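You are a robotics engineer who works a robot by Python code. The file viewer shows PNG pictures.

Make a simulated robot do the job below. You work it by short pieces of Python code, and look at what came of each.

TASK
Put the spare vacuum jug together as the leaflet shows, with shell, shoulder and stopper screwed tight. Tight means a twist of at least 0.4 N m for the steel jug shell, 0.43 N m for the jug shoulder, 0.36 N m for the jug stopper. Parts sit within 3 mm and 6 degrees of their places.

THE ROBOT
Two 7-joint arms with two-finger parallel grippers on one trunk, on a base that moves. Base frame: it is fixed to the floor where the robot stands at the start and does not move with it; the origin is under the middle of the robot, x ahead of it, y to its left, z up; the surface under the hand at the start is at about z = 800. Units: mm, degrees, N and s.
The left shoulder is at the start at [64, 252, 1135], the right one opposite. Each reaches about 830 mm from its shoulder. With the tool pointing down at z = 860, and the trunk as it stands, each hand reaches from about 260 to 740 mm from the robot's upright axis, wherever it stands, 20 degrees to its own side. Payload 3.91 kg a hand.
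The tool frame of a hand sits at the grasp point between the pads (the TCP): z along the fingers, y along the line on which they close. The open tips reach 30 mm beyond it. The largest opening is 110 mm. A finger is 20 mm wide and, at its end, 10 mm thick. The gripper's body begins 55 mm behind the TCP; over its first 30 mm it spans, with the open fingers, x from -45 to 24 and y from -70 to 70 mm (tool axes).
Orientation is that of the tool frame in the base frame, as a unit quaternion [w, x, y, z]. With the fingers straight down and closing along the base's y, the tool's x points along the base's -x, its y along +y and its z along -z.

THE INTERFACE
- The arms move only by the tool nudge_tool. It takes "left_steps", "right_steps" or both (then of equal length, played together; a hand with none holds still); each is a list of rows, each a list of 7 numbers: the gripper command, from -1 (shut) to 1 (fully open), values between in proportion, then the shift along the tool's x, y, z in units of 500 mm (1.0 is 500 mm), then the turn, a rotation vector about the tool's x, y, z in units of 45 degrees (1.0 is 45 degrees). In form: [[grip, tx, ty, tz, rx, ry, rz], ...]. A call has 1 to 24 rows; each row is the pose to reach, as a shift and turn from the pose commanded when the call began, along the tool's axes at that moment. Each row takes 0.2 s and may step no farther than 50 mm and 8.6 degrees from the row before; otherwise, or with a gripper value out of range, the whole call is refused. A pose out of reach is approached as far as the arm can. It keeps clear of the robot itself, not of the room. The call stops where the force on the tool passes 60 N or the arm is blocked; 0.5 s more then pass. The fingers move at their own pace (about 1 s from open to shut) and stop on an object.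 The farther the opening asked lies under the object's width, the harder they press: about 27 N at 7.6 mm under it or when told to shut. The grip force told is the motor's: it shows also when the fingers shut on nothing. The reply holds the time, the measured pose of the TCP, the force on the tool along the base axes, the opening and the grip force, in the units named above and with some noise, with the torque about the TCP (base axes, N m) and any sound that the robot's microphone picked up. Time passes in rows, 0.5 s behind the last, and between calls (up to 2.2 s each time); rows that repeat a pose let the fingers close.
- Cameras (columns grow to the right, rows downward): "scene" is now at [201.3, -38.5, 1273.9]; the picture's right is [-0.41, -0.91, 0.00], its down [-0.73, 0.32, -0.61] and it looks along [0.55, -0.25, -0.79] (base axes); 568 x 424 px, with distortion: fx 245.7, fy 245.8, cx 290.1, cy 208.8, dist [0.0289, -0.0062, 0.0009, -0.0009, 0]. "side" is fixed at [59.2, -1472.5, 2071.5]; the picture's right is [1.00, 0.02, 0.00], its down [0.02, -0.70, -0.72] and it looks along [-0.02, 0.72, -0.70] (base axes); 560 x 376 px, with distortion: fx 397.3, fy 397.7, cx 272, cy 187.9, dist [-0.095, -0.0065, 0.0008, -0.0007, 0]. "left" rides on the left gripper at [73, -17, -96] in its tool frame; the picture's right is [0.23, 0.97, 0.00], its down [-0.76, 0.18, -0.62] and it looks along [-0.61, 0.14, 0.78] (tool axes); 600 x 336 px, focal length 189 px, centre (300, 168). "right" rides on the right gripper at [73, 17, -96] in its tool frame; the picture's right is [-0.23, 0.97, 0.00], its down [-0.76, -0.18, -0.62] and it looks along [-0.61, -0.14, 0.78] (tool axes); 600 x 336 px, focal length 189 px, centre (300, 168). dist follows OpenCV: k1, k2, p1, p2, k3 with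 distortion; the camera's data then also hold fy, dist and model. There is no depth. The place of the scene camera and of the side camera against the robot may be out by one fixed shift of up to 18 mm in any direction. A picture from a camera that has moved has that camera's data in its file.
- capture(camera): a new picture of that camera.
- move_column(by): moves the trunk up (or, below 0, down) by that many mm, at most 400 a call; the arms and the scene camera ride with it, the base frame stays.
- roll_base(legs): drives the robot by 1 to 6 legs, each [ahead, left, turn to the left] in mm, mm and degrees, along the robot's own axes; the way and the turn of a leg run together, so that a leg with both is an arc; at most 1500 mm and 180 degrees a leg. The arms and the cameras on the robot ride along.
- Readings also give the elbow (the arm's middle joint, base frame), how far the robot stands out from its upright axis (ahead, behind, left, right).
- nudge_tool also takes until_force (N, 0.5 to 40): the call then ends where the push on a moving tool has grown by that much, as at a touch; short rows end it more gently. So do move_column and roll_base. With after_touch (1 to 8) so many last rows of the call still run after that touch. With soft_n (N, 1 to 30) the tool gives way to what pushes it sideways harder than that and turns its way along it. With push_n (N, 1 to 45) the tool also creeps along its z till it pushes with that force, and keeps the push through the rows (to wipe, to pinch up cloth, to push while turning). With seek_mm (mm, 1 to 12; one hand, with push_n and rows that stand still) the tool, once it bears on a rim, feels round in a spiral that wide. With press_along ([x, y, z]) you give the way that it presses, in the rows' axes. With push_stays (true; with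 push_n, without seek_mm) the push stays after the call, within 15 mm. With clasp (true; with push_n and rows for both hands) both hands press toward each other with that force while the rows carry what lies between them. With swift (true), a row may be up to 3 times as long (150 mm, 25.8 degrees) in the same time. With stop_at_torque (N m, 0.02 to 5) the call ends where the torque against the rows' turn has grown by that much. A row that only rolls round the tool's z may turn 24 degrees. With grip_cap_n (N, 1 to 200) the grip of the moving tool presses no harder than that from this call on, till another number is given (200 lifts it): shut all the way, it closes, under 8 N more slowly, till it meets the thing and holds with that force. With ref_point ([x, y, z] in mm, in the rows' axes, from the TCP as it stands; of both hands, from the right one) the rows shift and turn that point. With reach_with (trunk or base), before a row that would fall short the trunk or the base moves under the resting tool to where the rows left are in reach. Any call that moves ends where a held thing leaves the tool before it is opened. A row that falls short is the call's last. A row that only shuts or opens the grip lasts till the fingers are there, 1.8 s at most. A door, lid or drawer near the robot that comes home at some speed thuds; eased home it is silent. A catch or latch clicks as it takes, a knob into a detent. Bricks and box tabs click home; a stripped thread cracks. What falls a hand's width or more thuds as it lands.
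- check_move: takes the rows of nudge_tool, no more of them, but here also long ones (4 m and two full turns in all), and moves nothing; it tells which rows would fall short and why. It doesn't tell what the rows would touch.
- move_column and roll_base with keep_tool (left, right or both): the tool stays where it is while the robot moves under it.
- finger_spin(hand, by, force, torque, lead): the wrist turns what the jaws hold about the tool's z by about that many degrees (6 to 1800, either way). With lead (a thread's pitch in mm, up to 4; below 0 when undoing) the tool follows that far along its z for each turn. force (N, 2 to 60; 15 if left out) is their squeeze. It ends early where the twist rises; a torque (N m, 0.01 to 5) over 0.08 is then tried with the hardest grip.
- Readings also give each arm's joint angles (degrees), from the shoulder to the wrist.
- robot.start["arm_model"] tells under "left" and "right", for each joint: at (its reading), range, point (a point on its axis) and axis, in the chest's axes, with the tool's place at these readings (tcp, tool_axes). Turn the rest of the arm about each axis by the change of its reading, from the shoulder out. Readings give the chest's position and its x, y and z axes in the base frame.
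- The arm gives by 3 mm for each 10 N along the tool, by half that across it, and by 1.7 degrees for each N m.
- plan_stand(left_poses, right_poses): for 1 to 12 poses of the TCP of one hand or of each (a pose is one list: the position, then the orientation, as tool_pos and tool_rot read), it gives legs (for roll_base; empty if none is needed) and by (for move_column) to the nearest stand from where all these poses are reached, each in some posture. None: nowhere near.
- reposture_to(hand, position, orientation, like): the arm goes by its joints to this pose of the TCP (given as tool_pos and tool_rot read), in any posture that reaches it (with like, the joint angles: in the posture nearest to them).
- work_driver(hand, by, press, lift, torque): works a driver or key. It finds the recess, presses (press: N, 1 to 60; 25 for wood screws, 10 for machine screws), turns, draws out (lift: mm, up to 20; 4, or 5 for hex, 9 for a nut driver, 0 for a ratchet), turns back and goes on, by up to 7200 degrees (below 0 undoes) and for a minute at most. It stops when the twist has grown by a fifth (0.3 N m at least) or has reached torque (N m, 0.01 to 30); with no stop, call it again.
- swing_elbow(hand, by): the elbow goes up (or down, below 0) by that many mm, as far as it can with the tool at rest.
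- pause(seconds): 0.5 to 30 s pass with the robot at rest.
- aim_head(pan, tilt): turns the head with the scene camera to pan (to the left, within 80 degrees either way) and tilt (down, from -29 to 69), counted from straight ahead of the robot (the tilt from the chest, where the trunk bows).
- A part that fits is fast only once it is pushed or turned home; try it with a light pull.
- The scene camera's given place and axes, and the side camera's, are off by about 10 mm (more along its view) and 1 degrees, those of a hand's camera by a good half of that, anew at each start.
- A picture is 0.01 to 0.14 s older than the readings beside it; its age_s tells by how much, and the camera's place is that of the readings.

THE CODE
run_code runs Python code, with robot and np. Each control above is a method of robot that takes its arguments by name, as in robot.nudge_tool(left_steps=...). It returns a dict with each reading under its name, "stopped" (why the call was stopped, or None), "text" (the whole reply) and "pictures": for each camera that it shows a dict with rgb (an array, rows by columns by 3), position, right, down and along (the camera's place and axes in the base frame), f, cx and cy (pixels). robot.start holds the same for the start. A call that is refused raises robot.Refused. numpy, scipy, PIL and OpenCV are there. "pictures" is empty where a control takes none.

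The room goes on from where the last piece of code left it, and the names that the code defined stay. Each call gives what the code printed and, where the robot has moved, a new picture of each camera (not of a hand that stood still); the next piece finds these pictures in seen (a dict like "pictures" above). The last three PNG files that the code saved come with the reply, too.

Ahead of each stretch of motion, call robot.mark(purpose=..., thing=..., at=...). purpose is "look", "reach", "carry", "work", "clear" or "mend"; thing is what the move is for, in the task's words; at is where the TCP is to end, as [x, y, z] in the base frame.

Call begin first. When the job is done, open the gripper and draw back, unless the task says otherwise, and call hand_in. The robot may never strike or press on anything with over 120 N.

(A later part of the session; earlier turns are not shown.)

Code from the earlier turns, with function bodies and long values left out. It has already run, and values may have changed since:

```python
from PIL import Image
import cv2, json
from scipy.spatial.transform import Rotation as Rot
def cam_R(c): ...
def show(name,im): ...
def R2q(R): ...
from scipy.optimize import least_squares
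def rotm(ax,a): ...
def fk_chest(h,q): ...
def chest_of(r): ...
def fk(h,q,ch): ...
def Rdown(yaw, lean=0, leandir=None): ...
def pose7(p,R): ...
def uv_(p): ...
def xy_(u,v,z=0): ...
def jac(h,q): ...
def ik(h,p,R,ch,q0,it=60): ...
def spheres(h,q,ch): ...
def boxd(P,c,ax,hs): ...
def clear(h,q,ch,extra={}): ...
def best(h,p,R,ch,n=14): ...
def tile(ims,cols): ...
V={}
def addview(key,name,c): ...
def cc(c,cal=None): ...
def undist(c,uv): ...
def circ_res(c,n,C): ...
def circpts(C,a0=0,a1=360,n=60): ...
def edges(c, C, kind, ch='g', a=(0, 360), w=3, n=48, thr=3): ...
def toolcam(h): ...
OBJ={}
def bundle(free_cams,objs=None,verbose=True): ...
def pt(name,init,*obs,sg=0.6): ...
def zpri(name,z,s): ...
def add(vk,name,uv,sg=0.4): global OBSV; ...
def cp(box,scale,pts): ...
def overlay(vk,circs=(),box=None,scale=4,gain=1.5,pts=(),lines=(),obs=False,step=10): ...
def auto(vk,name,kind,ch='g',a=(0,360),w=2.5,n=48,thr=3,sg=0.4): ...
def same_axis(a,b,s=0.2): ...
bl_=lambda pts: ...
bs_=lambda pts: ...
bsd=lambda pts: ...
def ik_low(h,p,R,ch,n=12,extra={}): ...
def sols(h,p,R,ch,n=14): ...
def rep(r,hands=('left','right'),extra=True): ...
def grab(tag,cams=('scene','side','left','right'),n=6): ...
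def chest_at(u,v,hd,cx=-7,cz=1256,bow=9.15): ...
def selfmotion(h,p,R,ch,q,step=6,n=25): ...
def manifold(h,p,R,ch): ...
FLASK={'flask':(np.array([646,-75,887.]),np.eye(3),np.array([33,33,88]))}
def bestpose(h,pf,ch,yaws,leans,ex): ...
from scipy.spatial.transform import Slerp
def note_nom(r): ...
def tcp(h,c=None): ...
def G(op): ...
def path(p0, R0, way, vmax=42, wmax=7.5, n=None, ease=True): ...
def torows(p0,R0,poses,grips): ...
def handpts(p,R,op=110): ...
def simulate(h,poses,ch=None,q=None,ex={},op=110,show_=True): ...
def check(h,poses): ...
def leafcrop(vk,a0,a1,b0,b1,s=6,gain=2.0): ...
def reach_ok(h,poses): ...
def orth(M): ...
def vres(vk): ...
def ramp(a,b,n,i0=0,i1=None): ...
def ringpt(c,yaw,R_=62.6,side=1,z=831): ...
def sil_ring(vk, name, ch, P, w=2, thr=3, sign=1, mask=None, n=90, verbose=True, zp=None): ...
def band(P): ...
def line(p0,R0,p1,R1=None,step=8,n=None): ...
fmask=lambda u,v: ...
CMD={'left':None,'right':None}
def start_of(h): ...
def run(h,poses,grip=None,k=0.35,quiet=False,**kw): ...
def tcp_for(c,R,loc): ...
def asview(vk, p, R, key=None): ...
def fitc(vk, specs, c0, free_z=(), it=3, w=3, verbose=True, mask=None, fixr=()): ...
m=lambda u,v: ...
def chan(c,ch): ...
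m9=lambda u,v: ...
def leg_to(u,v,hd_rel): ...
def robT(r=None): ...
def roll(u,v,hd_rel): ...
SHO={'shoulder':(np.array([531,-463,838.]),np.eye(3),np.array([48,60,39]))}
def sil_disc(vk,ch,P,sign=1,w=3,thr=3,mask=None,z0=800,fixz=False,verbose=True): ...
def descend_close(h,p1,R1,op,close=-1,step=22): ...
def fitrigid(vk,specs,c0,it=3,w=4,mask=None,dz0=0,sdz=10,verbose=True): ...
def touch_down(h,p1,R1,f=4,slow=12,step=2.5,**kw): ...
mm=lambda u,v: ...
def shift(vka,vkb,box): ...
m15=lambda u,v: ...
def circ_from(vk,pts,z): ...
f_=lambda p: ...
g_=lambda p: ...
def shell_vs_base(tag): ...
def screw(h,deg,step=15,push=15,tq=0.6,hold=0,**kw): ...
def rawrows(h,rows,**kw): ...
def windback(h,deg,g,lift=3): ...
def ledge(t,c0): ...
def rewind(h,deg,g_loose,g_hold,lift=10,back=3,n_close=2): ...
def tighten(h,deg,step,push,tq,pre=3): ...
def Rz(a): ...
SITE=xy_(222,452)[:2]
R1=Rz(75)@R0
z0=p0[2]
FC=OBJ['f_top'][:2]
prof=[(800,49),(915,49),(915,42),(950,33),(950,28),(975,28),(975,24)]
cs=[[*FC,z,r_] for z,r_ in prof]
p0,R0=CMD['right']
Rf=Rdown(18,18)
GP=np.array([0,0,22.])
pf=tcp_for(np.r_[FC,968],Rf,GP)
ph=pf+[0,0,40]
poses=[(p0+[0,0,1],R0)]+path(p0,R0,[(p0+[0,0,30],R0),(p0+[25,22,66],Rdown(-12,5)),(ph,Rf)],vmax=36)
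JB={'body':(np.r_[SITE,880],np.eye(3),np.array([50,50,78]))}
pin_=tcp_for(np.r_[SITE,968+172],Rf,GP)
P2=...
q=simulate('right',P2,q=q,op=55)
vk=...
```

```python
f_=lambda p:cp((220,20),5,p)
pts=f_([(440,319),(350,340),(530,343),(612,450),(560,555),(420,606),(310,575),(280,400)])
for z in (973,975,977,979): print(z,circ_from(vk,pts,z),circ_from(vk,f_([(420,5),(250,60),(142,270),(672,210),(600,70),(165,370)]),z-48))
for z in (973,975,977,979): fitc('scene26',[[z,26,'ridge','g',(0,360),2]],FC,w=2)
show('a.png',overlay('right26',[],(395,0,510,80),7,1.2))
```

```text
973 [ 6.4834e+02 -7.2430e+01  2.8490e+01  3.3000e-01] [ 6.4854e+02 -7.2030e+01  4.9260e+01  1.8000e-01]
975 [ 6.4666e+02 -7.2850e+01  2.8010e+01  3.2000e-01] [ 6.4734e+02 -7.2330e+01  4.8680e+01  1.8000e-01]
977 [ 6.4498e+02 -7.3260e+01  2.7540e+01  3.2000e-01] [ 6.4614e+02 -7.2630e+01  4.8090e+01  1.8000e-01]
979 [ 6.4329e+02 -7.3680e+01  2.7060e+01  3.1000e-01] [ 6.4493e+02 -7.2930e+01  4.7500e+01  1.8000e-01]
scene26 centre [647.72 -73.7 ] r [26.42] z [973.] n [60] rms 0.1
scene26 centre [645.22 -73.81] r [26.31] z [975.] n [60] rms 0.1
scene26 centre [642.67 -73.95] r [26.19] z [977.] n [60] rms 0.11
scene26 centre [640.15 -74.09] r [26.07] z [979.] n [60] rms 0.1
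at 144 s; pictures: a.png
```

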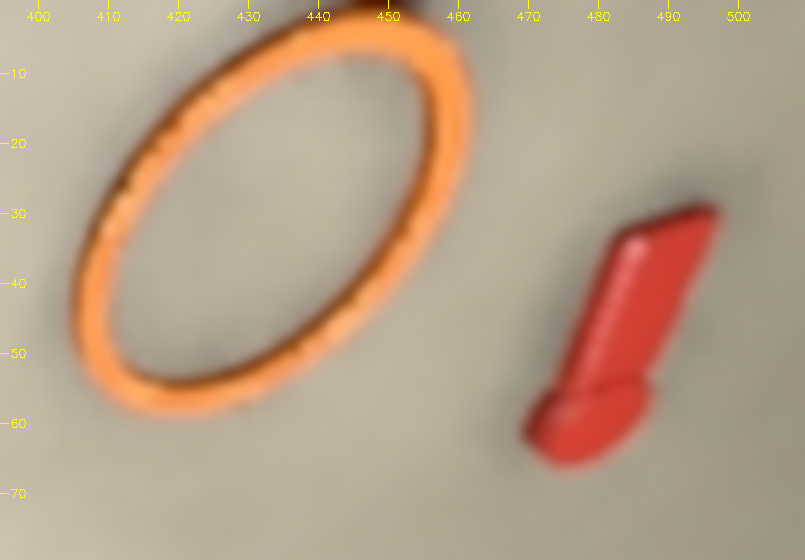

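```python
xs=fitrigid('scene26',[[958,55.05,'ridge','g',(-60,60),1],[941.6,58,'valley','g',(150,240),2]],SITE,w=3)
pf=tcp_for([646.6,-72.9,968],Rf,GP)
p0,R0=CMD['right'];poses=path(p0,R0,[(pf,Rf)],vmax=18,n=4)
r=run('right',poses+[poses[-1]]*2,[G(74)]*5+[-1],k=.4,grip_cap_n=22)
SITE=np.array([511.5,-194.5])
if 52<r['right_opening']<58:
    p0,R0=CMD['right'];pin_=tcp_for(np.r_[SITE,968+172],Rf,GP)
    P2=path(p0,R0,[(p0+[-3,-2,22],Rf),(tcp_for(xy_(294,568,968+150),Rf,GP),Rf),(tcp_for(xy_(262,520,968+178),Rf,GP),Rf),(pin_,Rf)],vmax=32)
    if reach_ok('right',P2):
        robot.mark(purpose='carry',thing='glass flask',at=(pin_-[0,0,152]).tolist())
        r=run('right',P2,k=.5)
        grab('27',('right','scene','side'),n=6)
        show('a.png',tile([overlay('right27',[],(215,0,395,190),4,1.3),overlay('scene27',[],(310,90,410,255),5,1.4),overlay('side27',[],(355,115,420,205),9,1.4)],3))
```

```text
scene26 centre [ 492.67 -187.75] dz 18.17 n [57, 53] mean res [0.05, 0.07] rms 0.46
t 146.5 right tcp [639.8 -76.2 992.1] err [-0.3 -1.2  3.2] [ 0.2  0.  -0.3] rd-cam [ 0.4  1.8 -0.4]
  F [-0.4, 0.6, 3.6] T [-0.1, 0.02, 0.01] open 54.9 grip 22.1 q [69, 43, -59, 88, 54, -88, 53] elbow [458, -373, 1138]
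  | right joints allow a turn about the tool's z of: [180.0, -230.0]
t 149.2 right tcp [ 507.5 -198.1 1161.5] err [ 2.5 -1.5  0.6] [ 0.3  0.2 -0.3] rd-cam [-0.2  1.   0.7]
  F [0.4, 0.5, -3.3] T [-0.01, 0.0, 0.0] open 54.9 grip 22.2 q [85, 70, -57, 128, 81, -103, 70] elbow [435, -503, 1238]
  | right joints allow a turn about the tool's z of: [100.0, -240.0]
at 149 s; pictures: scene, right, side
```

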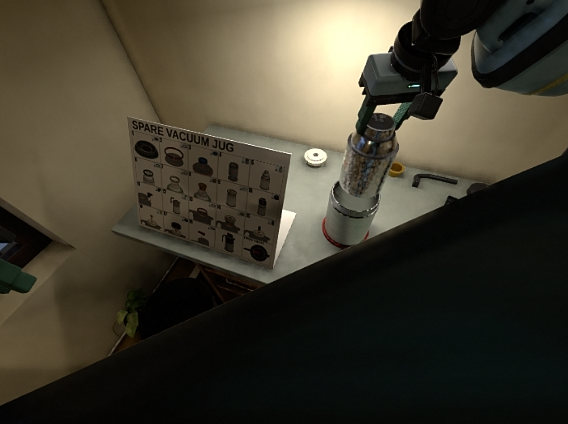

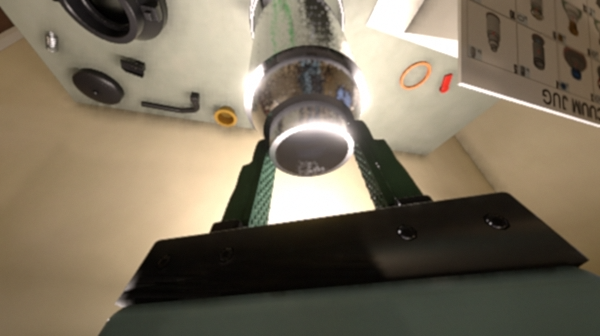

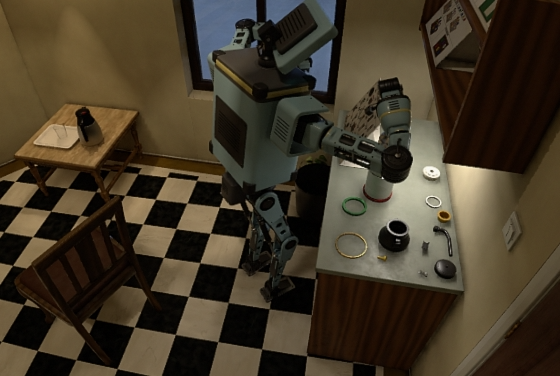

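```python
print('right27' in V)
pc,Rc=CMD['right'];gp=pc+Rc@GP;print(gp)
dzf=gp[2]-970.5
fl=[[gp[0],gp[1],z+dzf,r_] for z,r_ in [(975,28),(927,48.7),(818,48.7)]]
sh=[[*SITE,958,56.5],[*SITE,941.6,58.5],[*SITE,808,64.3]]
show('b.png',tile([overlay('right27',fl[:2]+sh[:1],(215,0,395,190),4,1.3),overlay('scene27',fl+sh,(310,100,410,255),6,1.4),overlay('side27',fl+sh,(355,115,420,205),9,1.4)],3))
```

```text
True
[ 512.69010673 -195.19492179 1140.29689281]
at 149 s; pictures: none, as the robot has not moved
```

```python
def show(name,im):
    s=1900/max(im.shape[:2])
    if s<1: im=cv2.resize(im,None,fx=s,fy=s,interpolation=cv2.INTER_AREA)
    Image.fromarray(im).save(name)
def row(ims):
    h=max(i.shape[0] for i in ims);return np.hstack([np.pad(i,((0,h-i.shape[0]),(0,4),(0,0))) for i in ims])
show('a.png',row([overlay('right27',fl[:2]+sh[:1],(235,0,385,190),4,1.3),overlay('scene27',fl+sh,(315,105,405,250),6,1.4),overlay('side27',fl+sh,(358,115,412,205),9,1.4)]))
```

```text
at 149 s; pictures: a.png
```

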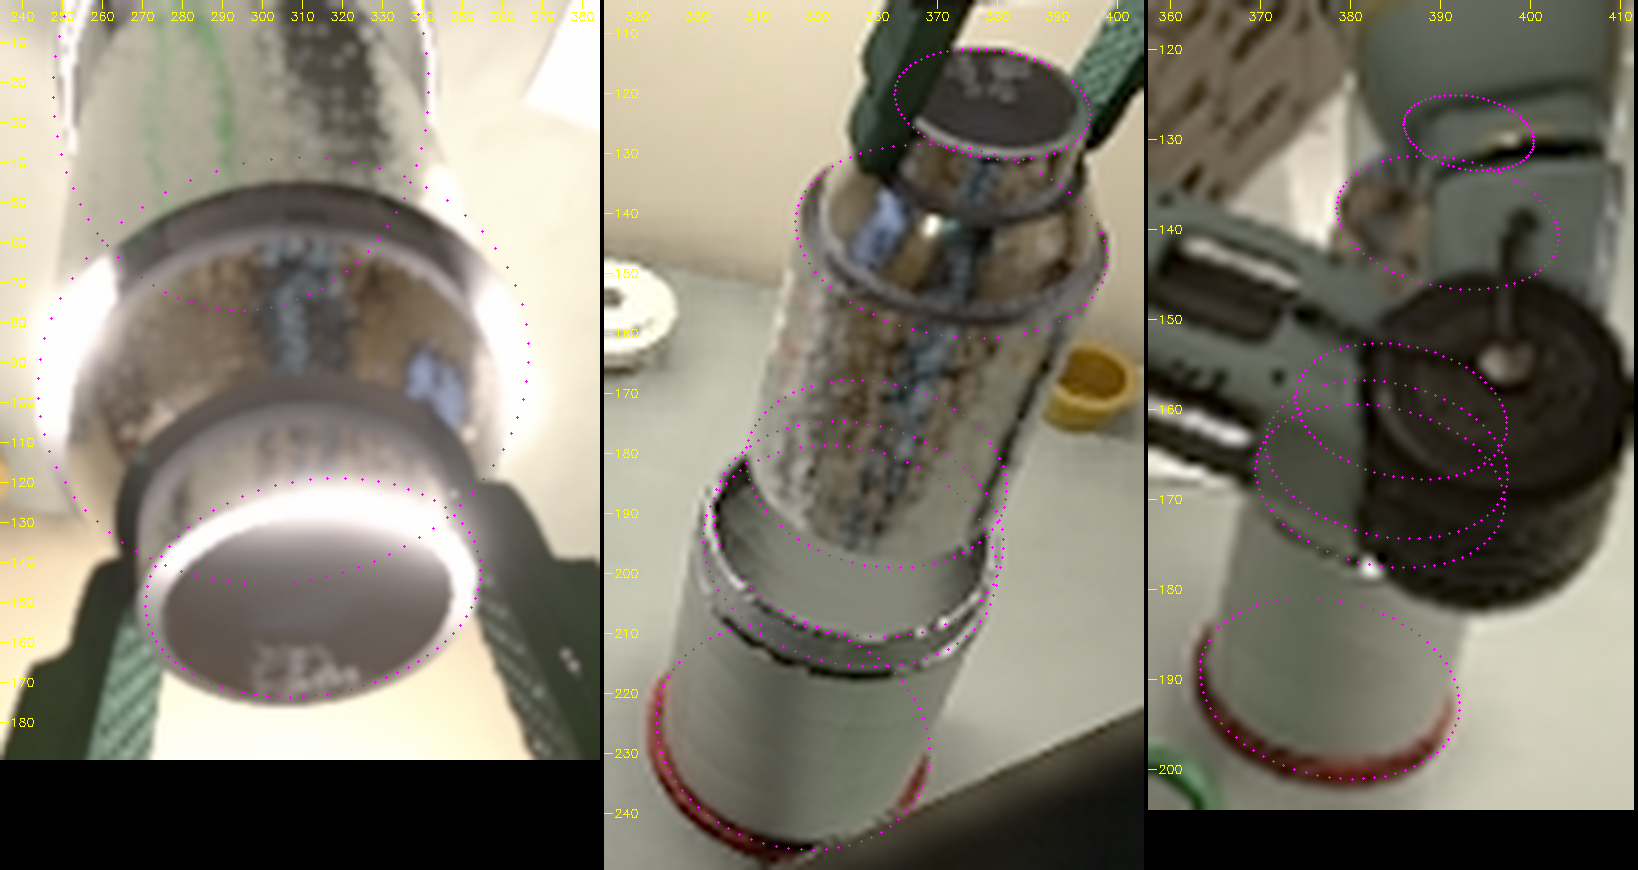

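```python
show('a.png',row([overlay('right27',[],(235,0,385,185),5,0.8),overlay('scene27',[],(325,105,405,225),8,1.4)]))
```

```text
at 149 s; pictures: a.png
```

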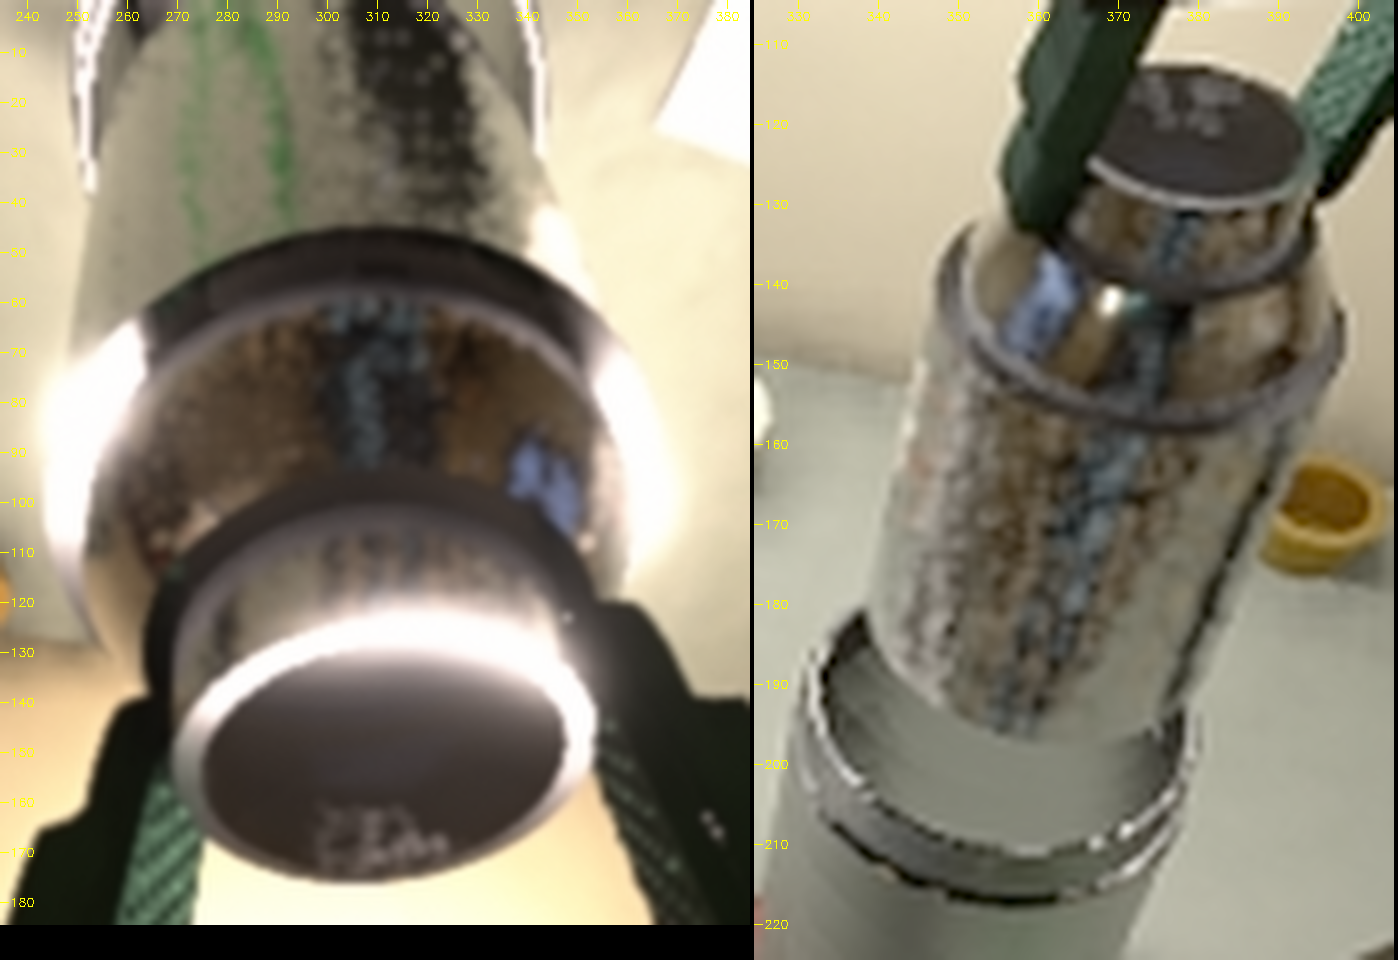

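```python
def axis_frame(tx,ty): return Rot.from_rotvec(np.radians([-ty,tx,0])).as_matrix()   # axis leans tx towards +x, ty towards +y going up
def rev_res(vk,uv,org,A,z,R_,cam=None):
    c=dict(cam or cc(V[vk]));c['position']=A.T@(c['position']-org);c['right'],c['down'],c['along']=cam_R(c)@A
    return circ_res(c,undist(c,uv),[0,0,z,R_])
a26=lambda p:cp((220,20),5,p);a18=lambda p:cp((55,125),5,p);a10=lambda p:cp((290,132),11,[(x-804,y) for x,y in p])
a27=lambda p:cp((235,0),5,p);s27=lambda p:cp((325,105),8,[(x-754,y) for x,y in p])
asview('right27',pc,Rc,'right27c')
tab=[('right26c',0,a26([(440,319),(350,340),(530,343),(612,450),(560,555),(420,606),(310,575)])),('right26c',1,a26([(420,5),(250,60),(142,270),(672,210),(600,70),(165,370)])),
 ('right18',1,a18([(300,320),(430,365),(555,460),(200,335)])),('right18',2,a18([(540,57),(660,95),(740,175)])),('right18',0,a18([(120,572),(30,600),(290,712),(350,680)])),
 ('scene10',1,a10([(1050,432),(900,375),(1190,385)])),('scene10',2,a10([(1030,714),(900,680),(1160,680)])),('scene10',0,a10([(1055,80),(943,152),(1175,160),(1060,232)]))]
hand=[('right27c',0,a27([(340,883),(175,760),(597,725),(230,840),(500,835)])),('right27c',1,a27([(390,226),(250,252),(143,320),(520,262),(592,335)])),
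 ('scene27',0,s27([(1180,64),(1200,211),(1092,177),(1307,160),(1260,85)])),('scene27',1,s27([(1180,431),(1040,408),(940,300),(1300,392),(1345,320)])),('scene27',2,s27([(1040,743),(930,700),(872,630),(1170,730)]))]
def res(x):
    zs=[0,x[0],x[1]];rs_=[x[2],x[3],x[3]];out=[]
    for vk_,k,uv in tab: out.append(rev_res(vk_,uv,x[4:7]+(np.r_[x[12:14],0] if 'scene' in vk_ else 0),np.eye(3),zs[k],rs_[k]))
    for vk_,k,uv in hand: out.append(rev_res(vk_,uv,x[7:10]+(np.r_[x[14:16],0] if 'scene' in vk_ else 0),axis_frame(*x[10:12]),zs[k],rs_[k]))
    return np.concatenate(out+[x[12:16]/4,[(x[6]-975)/2]])
s=least_squares(res,[-47,-155,28,48.7,646.6,-73,975,*gp[:2],gp[2]+5,0,0,0,0,0,0]);x=s.x;print(x.round(1),np.sqrt(np.mean(s.fun**2)))
foot=x[7:10]+axis_frame(*x[10:12])@[0,0,-175];print('foot',foot)
# jug centre from the same pictures
print(circ_from('right27c',a27([(78,40),(92,190),(543,110),(532,20)]),958), fitc('right27c',[[958,55.05,'ridge','g',(0,360),8]],SITE,w=4,fixr=(0,),mask=lambda u,v:v<32 and (u<255 or u>337)))
print(circ_from('scene27',s27([(815,680),(850,775),(1020,851),(1150,810),(1190,740),(920,825)]),958))
v25=fitrigid('right25',[[958.3,55.05,'ridge','g',(0,360),3]],SITE,mask=lambda u,v:v<112 or 275<u<355 or (u<240 and v<150));fitc('right25',[[822.5,29,'-','blue',(0,360),2]],SITE,w=4,mask=lambda u,v:v>70)
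```

```text
[-4.530e+01 -1.572e+02  2.750e+01  4.760e+01  6.455e+02 -7.270e+01
  9.757e+02  5.124e+02 -1.949e+02  1.145e+03 -9.000e-01  1.500e+00
 -1.700e+00 -1.300e+00  1.000e+00  1.200e+00] 0.7816707742617948
foot [ 515.28103969 -199.5634372   970.07423689]
right27c centre [ 511.03 -191.65] r [55.05] z [958.] n [10] rms 0.15
[ 5.0594e+02 -1.9294e+02  5.5160e+01  4.8000e-01] (array([ 511.02930032, -191.64859006]), [[np.float64(511.0293003150455), np.float64(-191.64859005569255), np.float64(957.9999991073416), np.float64(55.04999567137858)]])
[ 5.0870e+02 -1.9135e+02  5.4670e+01  2.6000e-01]
right25 centre [ 511.81 -193.43] dz -2.2 n [35] mean res [0.13] rms 0.83
right25 centre [ 511.08 -192.74] r [28.58] z [822.5] n [49] rms 0.38
at 149 s; pictures: none, as the robot has not moved
```

```python
A=axis_frame(*x[10:12]);NECK=Rc.T@(x[7:10]-pc);Rf2=A.T@Rc;SITE=np.array([511.0,-192.3])
pa=tcp_for(np.r_[SITE,1142],Rf2,NECK);pb=tcp_for(np.r_[SITE,1085],Rf2,NECK)
r=run('right',[((pc+pa)/2,Slerp([0,1],Rot.from_matrix([Rc,Rf2]))(.5).as_matrix()),(pa,Rf2)]+line(pa,Rf2,pb,step=10),until_force=4,k=.4)
grab('28',('right','scene'),n=6)
pc,Rc=CMD['right'];nk=pc+Rc@NECK;print(nk)
fl=[[nk[0],nk[1],nk[2]+z,r_] for z,r_ in [(0,27.5),(-45.3,47.6)]];sh=[[*SITE,958,55.05]]
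asview('right28',pc,Rc,'right28c')
show('a.png',row([overlay('right28c',fl+sh,(225,0,385,185),4,0.9),overlay('scene28',fl+sh,(320,125,400,225),8,1.4)]))
```

```text
t 152.3 right tcp [ 504.6 -195.8 1098.4] err [-0.6 -0.6 -2.9] [ 0.1 -0.   0.1] rd-cam [1.1 0.6 2.1]
  F [0.5, 0.1, -2.7] T [-0.03, 0.01, 0.0] open 54.9 grip 22.9 q [77, 72, -60, 130, 74, -94, 71] elbow [427, -519, 1221]
  | right joints allow a turn about the tool's z of: [100.0, -240.0]
[ 510.77261889 -192.52883529 1083.83928405]
at 152 s; pictures: scene, right, side, a.png
```

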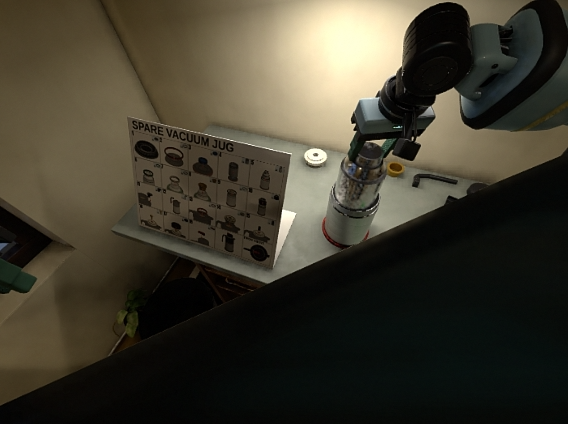

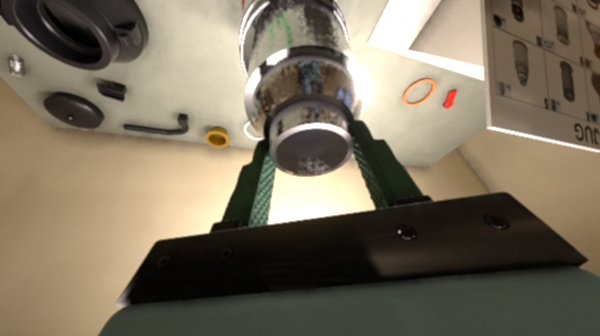

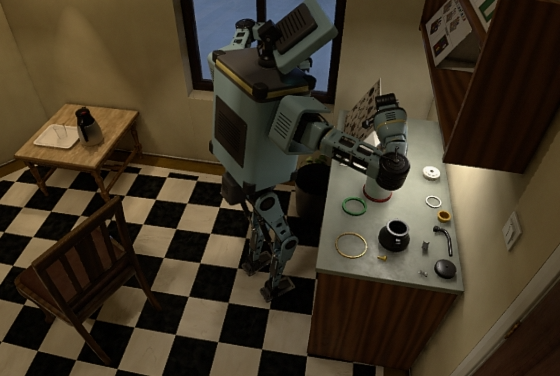

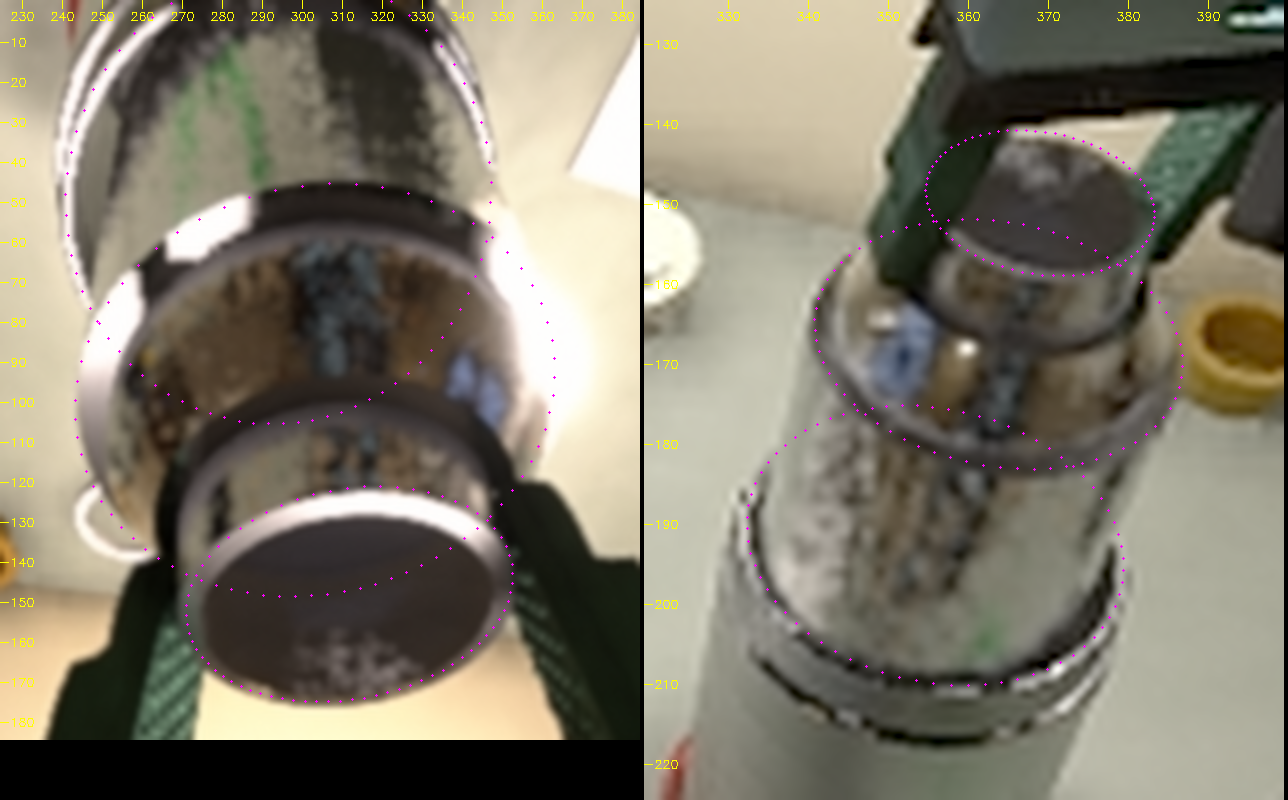

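```python
ty_=Rf[:,1];ax=np.cross([0,0,1.],ty_)
Rf3=rotm(ax/np.linalg.norm(ax),np.radians(1.3))@Rc
print('axis lean now',np.degrees((Rf3@Rf.T@[0,0,1])[:2]))
SITE=np.array([511.0,-193.0])
pa=tcp_for(np.r_[SITE,1070],Rf3,NECK);pb=tcp_for(np.r_[SITE,1010],Rf3,NECK);pe=tcp_for(np.r_[SITE,985],Rf3,NECK)
r=run('right',[(pa,Rf3)]+line(pa,Rf3,pb,step=15)+line(pb,Rf3,pe,step=2.5),until_force=4.5)
grab('29',('right','scene'),n=6)
pc,Rc=CMD['right'];nk=pc+Rc@NECK;print(nk)
fl=[[nk[0],nk[1],nk[2]+z,r_] for z,r_ in [(0,27.5),(-45.3,47.6)]];sh=[[*SITE,958,55.05]]
asview('right29',pc,Rc,'right29c')
show('a.png',row([overlay('right29c',fl+sh,(215,10,395,185),4,0.9),overlay('scene29',fl+sh,(320,150,395,225),9,1.4)]))
```

```text
axis lean now [ 0.64316254 -0.46070416]
t 157.2 right tcp [ 505.5 -196.2 1014.5] err [ 0.5 -0.6 13.2] [ 0.3 -0.1 -0. ] rd-cam [-0.1  1.2  0.6]
  F [1.2, 0.4, -3.4] T [-0.04, -0.02, -0.02] open 54.9 grip 22.6 q [69, 72, -68, 130, 62, -84, 73] elbow [419, -522, 1200]
  | right joints allow a turn about the tool's z of: [100.0, -250.0]
  | stopped in row 12 (right hand): the force on the tool changed by as much as was asked; the commanded pose now lies on the row's line, as far along as the tool got
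[ 511.    -193.     998.125]
at 157 s; pictures: scene, right, side, a.png
```

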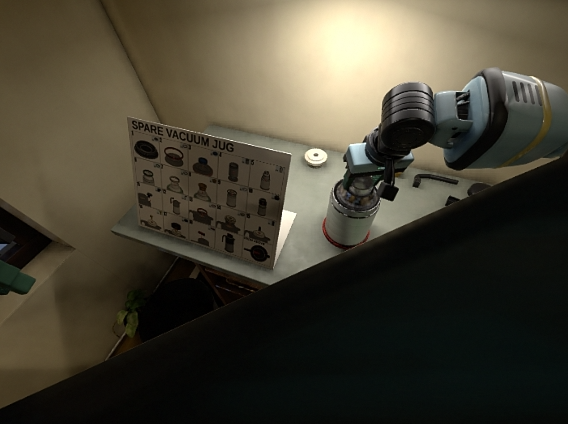

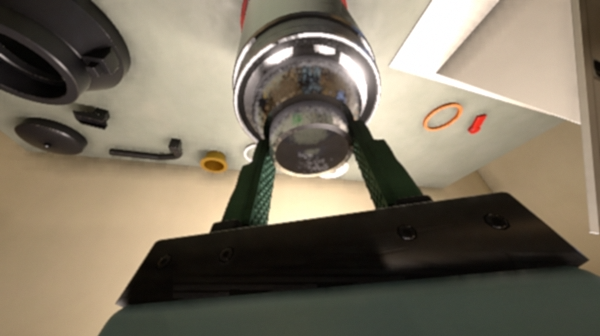

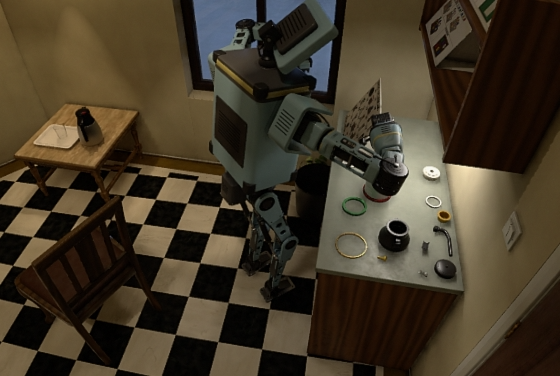

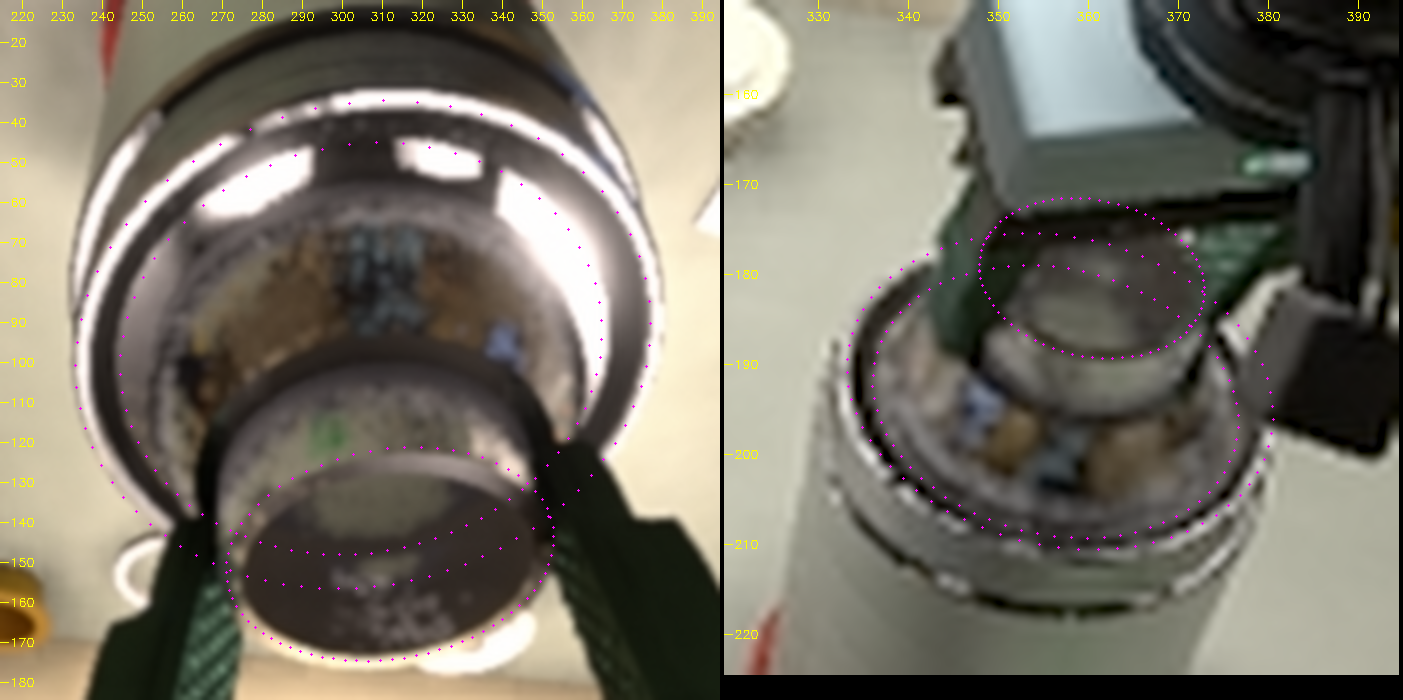

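```python
def probe_flask(lean,dxy=(0,0),f=5):
    R=axis_frame(*lean)@Rf;p0,R0=CMD['right']
    pa=tcp_for(np.r_[SITE+dxy,1001],R,NECK);pe=tcp_for(np.r_[SITE+dxy,990],R,NECK)
    r=run('right',[(p0+[0,0,3],R0),(pa,R)]+line(pa,R,pe,step=1.6),until_force=f)
    p,R_=tcp('right');print('neck z',((p+np.array(r['right_tool_pos']))/2+R_@NECK).round(1))
probe_flask((0.2,0.15))
```

```text
t 159.2 right tcp [ 503.8 -195.7 1012.8] err [-1.1 -0.4  6.5] [ 0.1 -0.1 -0.1] rd-cam [ 0.1  0.7 -0.3]
  F [-0.3, 0.4, -2.2] T [0.02, 0.06, -0.01] open 54.9 grip 22.3 q [69, 72, -68, 130, 61, -86, 73] elbow [422, -518, 1196]
  | right joints allow a turn about the tool's z of: [100.0, -250.0]
  | stopped in row 8 (right hand): the force on the tool changed by as much as was asked; the commanded pose now lies on the row's line, as far along as the tool got
neck z [ 510.  -193.   996.4]
at 159 s; pictures: scene, side
```

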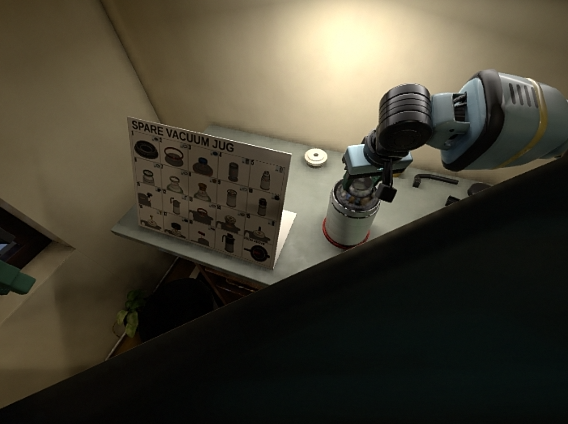

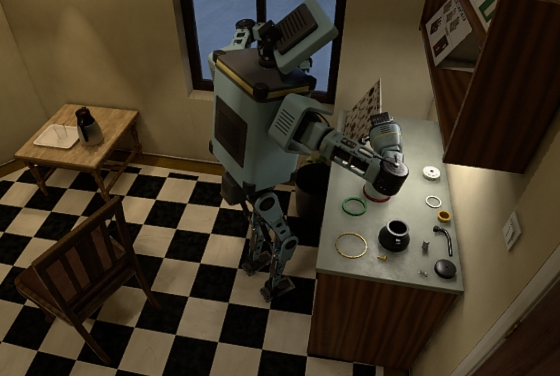

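```python
grab('30',('right','scene'),n=6)
pc,Rc=CMD['right'];asview('right30',pc,Rc,'right30c')
mk=lambda u,v:v<118
for t in ('29','30'):
    p_,R_=tcp('right',V['right'+t]);vk=asview('right'+t,[0,0,1000],R_,'tmp');nk_=np.array([0,0,1000])+R_@NECK
    x_=fitrigid('tmp',[[nk_[2]-40,55.05,'ridge','g',(0,360),3]],nk_[:2],mask=mk,w=3);print(t,'neck above rim',40-x_[2],'offset',(nk_[:2]-x_[:2]).round(1))
print('scene flask shift',shift('scene29','scene30',(345,195,372,207)),'shell',shift('scene29','scene30',(335,208,372,222)))
```

```text
tmp centre [6.01 4.1 ] dz -1.49 n [32] mean res [-0.01] rms 0.34
29 neck above rim 41.489268657993904 offset [-0.  -1.5]
tmp centre [7.23 3.2 ] dz -0.19 n [32] mean res [-0.01] rms 0.36
30 neck above rim 40.19122642345322 offset [-1.1 -0.8]
scene flask shift [-0.05  0.36] shell [ 0.11 -0.  ]
at 159 s; pictures: none, as the robot has not moved
```

```python
robot.mark(purpose='clear',thing='glass flask',at=(pc+[0,0,30]).tolist())
r=run('right',[(pc-[0,0,.5],Rc),(pc-[0,0,.5],Rc),(pc+[-2,-1,12],Rc),(pc+[-6,-4,30],Rc)],[G(70),G(76),G(76),G(76)],k=.5,grip_cap_n=200)
grab('31',('right','scene','side'),n=6)
pc,Rc=CMD['right'];vk=asview('right31',pc,Rc,'right31c')
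xr=fitrigid(vk,[[958,55.05,'ridge','g',(0,360),3]],SITE,mask=lambda u,v:v<112,w=3,sdz=1)
fl=[[*xr[:2],997+z+xr[2],r_] for z,r_ in [(0,27.5),(-45.3,47.6)]];sh=[[*xr[:2],958+xr[2],55.05]]
show('a.png',row([overlay(vk,fl+sh,(220,0,385,160),5,0.9),overlay('scene31',[],(322,160,392,222),10,1.4)]))
```

```text
t 160.8 right tcp [ 498.5 -198.8 1042.6] err [-0.4  0.5 -0.2] [-0.1 -0.1 -0. ] rd-cam [0.2 0.2 1.8]
  F [-0.3, -0.5, 0.9] T [0.01, -0.02, 0.03] open 75.7 grip 0.0 q [71, 73, -66, 132, 66, -89, 73] elbow [421, -524, 1208]
  | right joints allow a turn about the tool's z of: [100.0, -240.0]
right31c centre [ 512.06 -191.41] dz -1.47 n [36] mean res [-0.02] rms 0.33
at 161 s; pictures: scene, right, side, a.png
```

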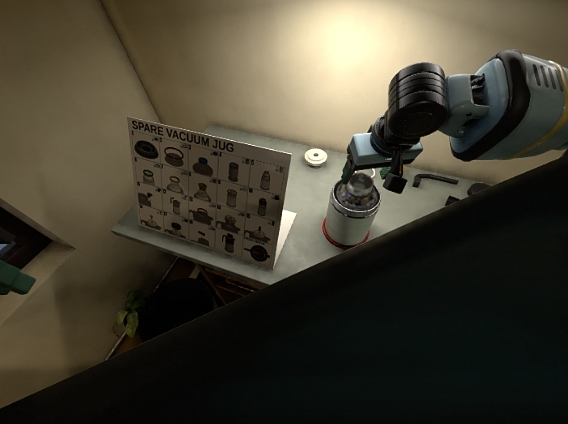

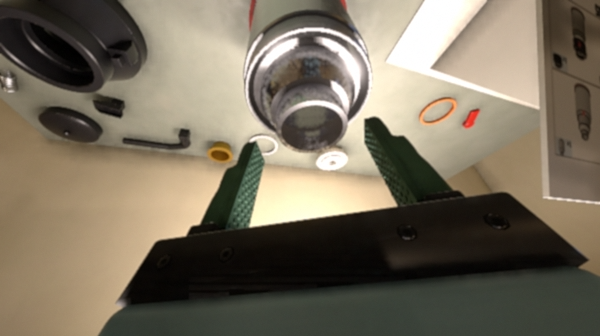

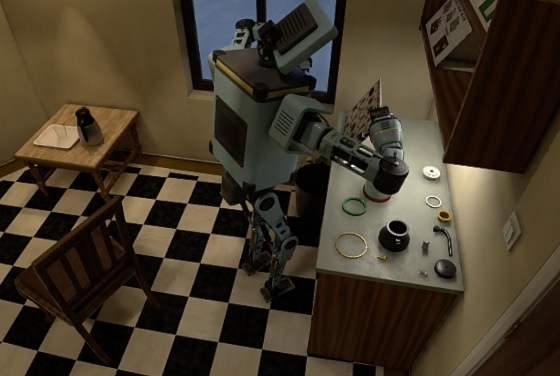

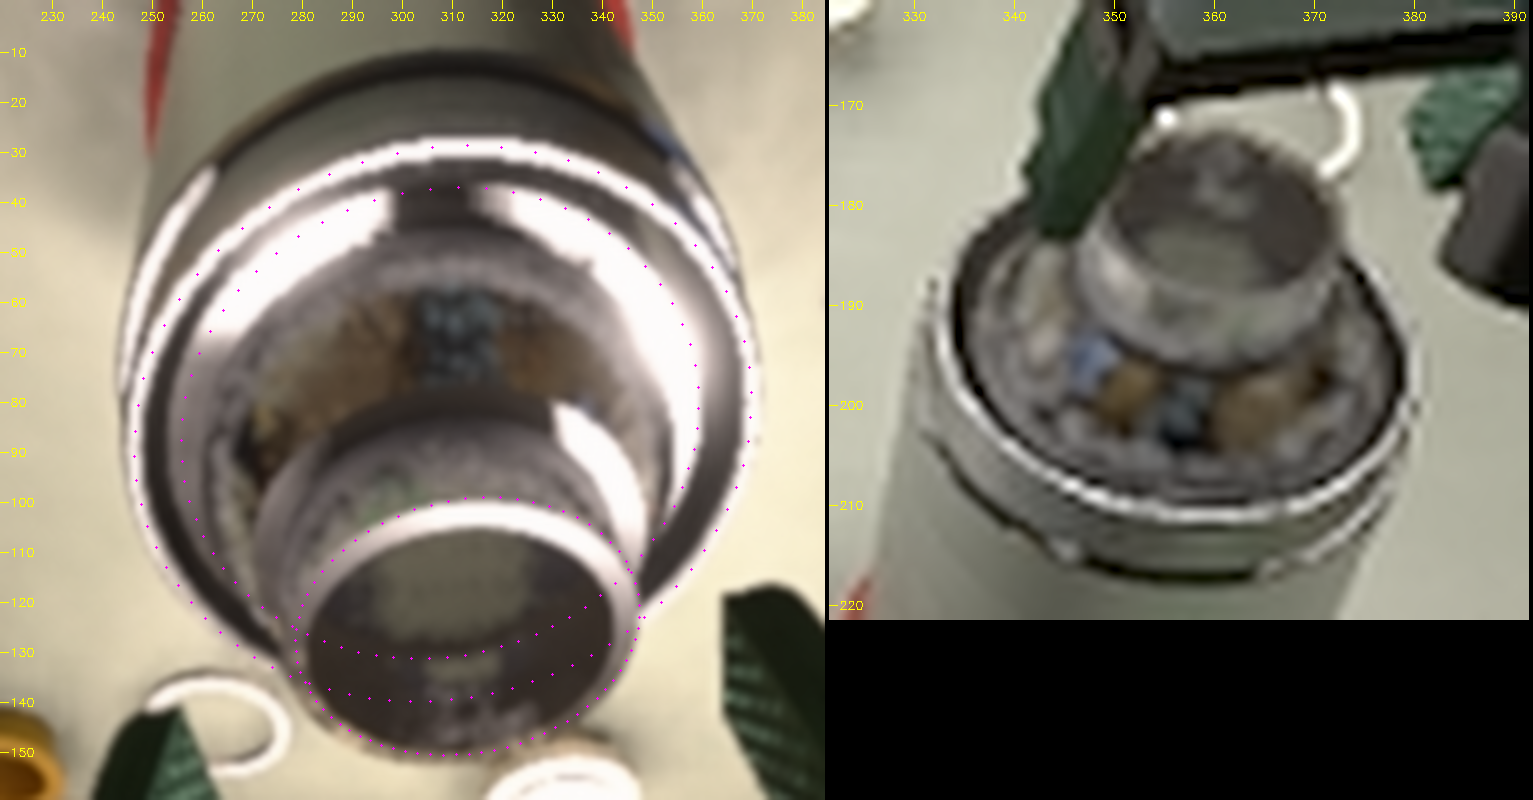

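```python
SITE=np.array([511.5,-192.3])
JB={'body':(np.r_[SITE,880],np.eye(3),np.array([52,52,79])),'neck':(np.r_[SITE,978],np.eye(3),np.array([28,28,21]))}
p0,R0=CMD['right'];Rg=Rdown(35);ph=np.array([393.6,-285.4,872])
poses=path(p0,R0,[(np.array([435,-252,1035.]),Rdown(28,6)),(np.array([396,-283,955.]),Rg),(ph,Rg)],vmax=38)
q=simulate('right',poses,ex={**JB,**SHO});simulate('right',[(ph-[0,0,37],Rg)],q=q,ex={**JB,**SHO})
if reach_ok('right',poses):
    robot.mark(purpose='reach',thing='green flask ring',at=[393.6,-285.4,835])
    r=run('right',poses,ramp(G(76),1,len(poses),1,4),k=.5)
    grab('32',('right',),n=6)
    pc,Rc=CMD['right'];vk=asview('right32',pc,Rc,'right32c')
    GR=sil_ring(vk,'green','R',[393.6,-285.4,800,809.3,42.3,52.3],zp=(800,.3),thr=5,sign=-1,w=4)
    show('a.png',overlay(vk,band(GR),(200,30,420,215),5,1.4))
```

```text
rows 9 end q [ 51.  80. -82. 133.  56. -68.  58.] elbow [ 383. -565. 1193.] {'leaflet': (108, 0), 'cabinet': (104, 0), 'wall': (292, 0), 'counter': (42, 8), 'body': (33, 8), 'neck': (19, 0), 'shoulder': (83, 8)}
rows 1 end q [ 48.  77. -84. 128.  52. -64.  58.] elbow [ 386. -555. 1174.] {'leaflet': (181, 0), 'cabinet': (147, 0), 'wall': (314, 0), 'counter': (5, 0), 'body': (33, 0), 'neck': (62, 0), 'shoulder': (75, 0)}
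t 163.1 right tcp [ 393.7 -286.6  869.6] err [ 0.1 -1.2 -2.4] [ 0.2  0.1 -0.1] rd-cam [0.2 0.2 2. ]
  F [0.7, -0.3, -0.4] T [-0.02, -0.01, 0.0] open 110.0 grip 0.1 q [48, 80, -79, 133, 56, -68, 57] elbow [380, -568, 1189]
  | right joints allow a turn about the tool's z of: [110.0, -230.0]
green [ 393.54 -284.72  800.    808.18   42.37   52.59] n [14, 66, 62, 26] rms 0.25
at 163 s; pictures: scene, right, side, a.png
```

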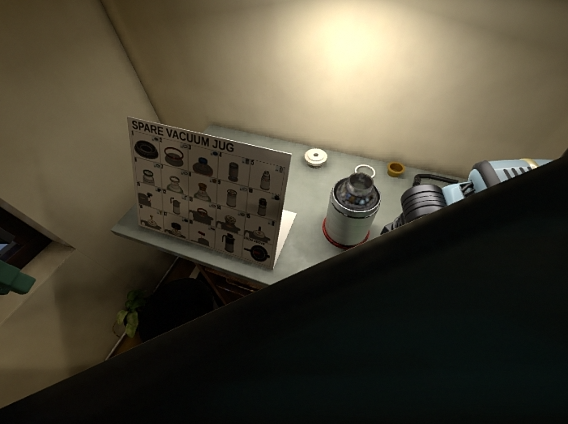

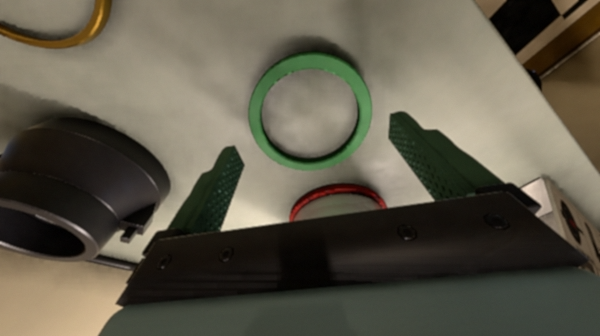

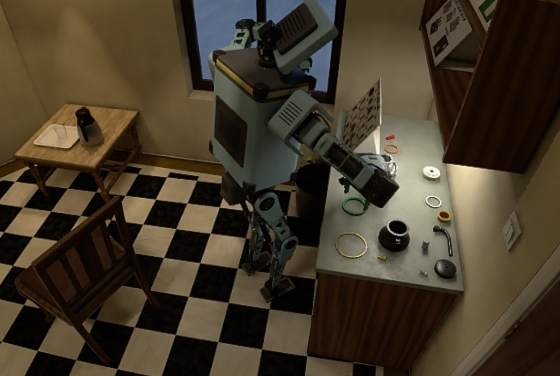

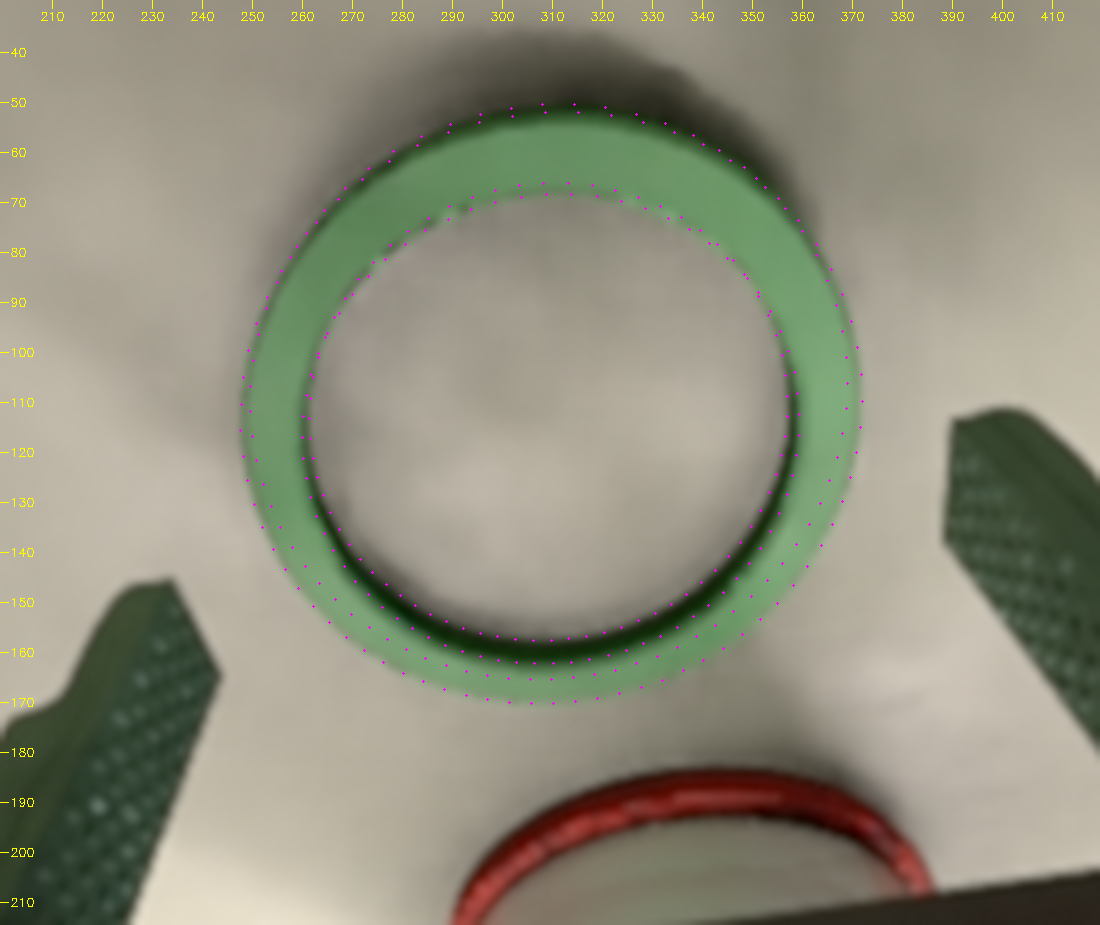

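```python
pg=np.array([393.6,-284.7,834.2])
p0,R0=CMD['right'];poses=line(p0,R0,pg+[0,0,10],Rg,n=3)+line(pg+[0,0,10],Rg,pg,n=3)
r=run('right',poses,until_force=4,k=.4)
if r['stopped'] is None:
    p0,R0=CMD['right'];r=run('right',[(p0,R0)],-1,k=.3)
if r['stopped'] is None and 101<r['right_opening']<107:
    p0,R0=CMD['right'];GRZ=p0[2]-800;print('ring bottom below TCP',GRZ)
    ph=np.r_[SITE,975+GRZ]
    poses=path(p0,R0,[(p0+[-3,-2,60],Rg),(np.array([405,-276,1025.]),Rg),(np.array([465,-228,1055.]),Rg),(np.r_[SITE,1044],Rg),(ph,Rg)],vmax=36)
    q=simulate('right',poses,ex={**SHO})
    if reach_ok('right',poses):
        robot.mark(purpose='carry',thing='green flask ring',at=[*SITE,952.5+GRZ])
        r=run('right',poses,k=.5)
        grab('33',('right','scene'),n=6)
        pc,Rc=CMD['right'];vk=asview('right33',pc,Rc,'right33c')
        show('a.png',row([overlay(vk,[[*SITE,958,55.05],[*SITE,998,27.5]],(200,15,420,220),4,1.3),overlay('scene33',[],(318,155,398,225),9,1.4)]))
```

```text
t 165.1 right tcp [ 394.5 -284.5  834.8] err [0.9 0.2 0.6] [-0.4 -0.2  0. ] rd-cam [ 0.2 -0.5  2.7]
  F [0.7, -0.1, -0.7] T [0.0, -0.01, -0.01] open 110.0 grip 0.0 q [49, 76, -84, 128, 52, -65, 59] elbow [388, -553, 1174]
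  | right joints allow a turn about the tool's z of: [110.0, -230.0]
t 166.1 right tcp [ 393.6 -285.3  836.5] err [-0.3 -0.7  2.1] [-0.2 -0.2 -0.1] rd-cam [-0.2  0.6  0.7]
  F [-0.4, 0.0, 0.7] T [0.01, -0.01, 0.01] open 102.4 grip 26.8 q [49, 76, -84, 128, 52, -65, 59] elbow [388, -553, 1174]
  | right joints allow a turn about the tool's z of: [110.0, -230.0]
ring bottom below TCP 35.074108525684096
ik short at 4 0.9
rows 12 end q [ 72.  66. -67. 116.  79. -93.  47.] elbow [ 439. -492. 1189.] {'leaflet': (69, 11), 'cabinet': (74, 9), 'wall': (247, 11), 'counter': (26, 0), 'shoulder': (83, 0)}
t 169.0 right tcp [ 511.3 -192.3 1010.3] err [-0.2  0.   0.3] [ 0.2 -0.   0. ] rd-cam [-0.8 -0.4  0.1]
  F [-0.2, 0.1, -1.6] T [-0.02, 0.01, 0.01] open 102.8 grip 26.6 q [70, 66, -66, 116, 79, -93, 46] elbow [434, -494, 1186]
  | right joints allow a turn about the tool's z of: [120.0, -220.0]
at 169 s; pictures: scene, right, side, a.png
```

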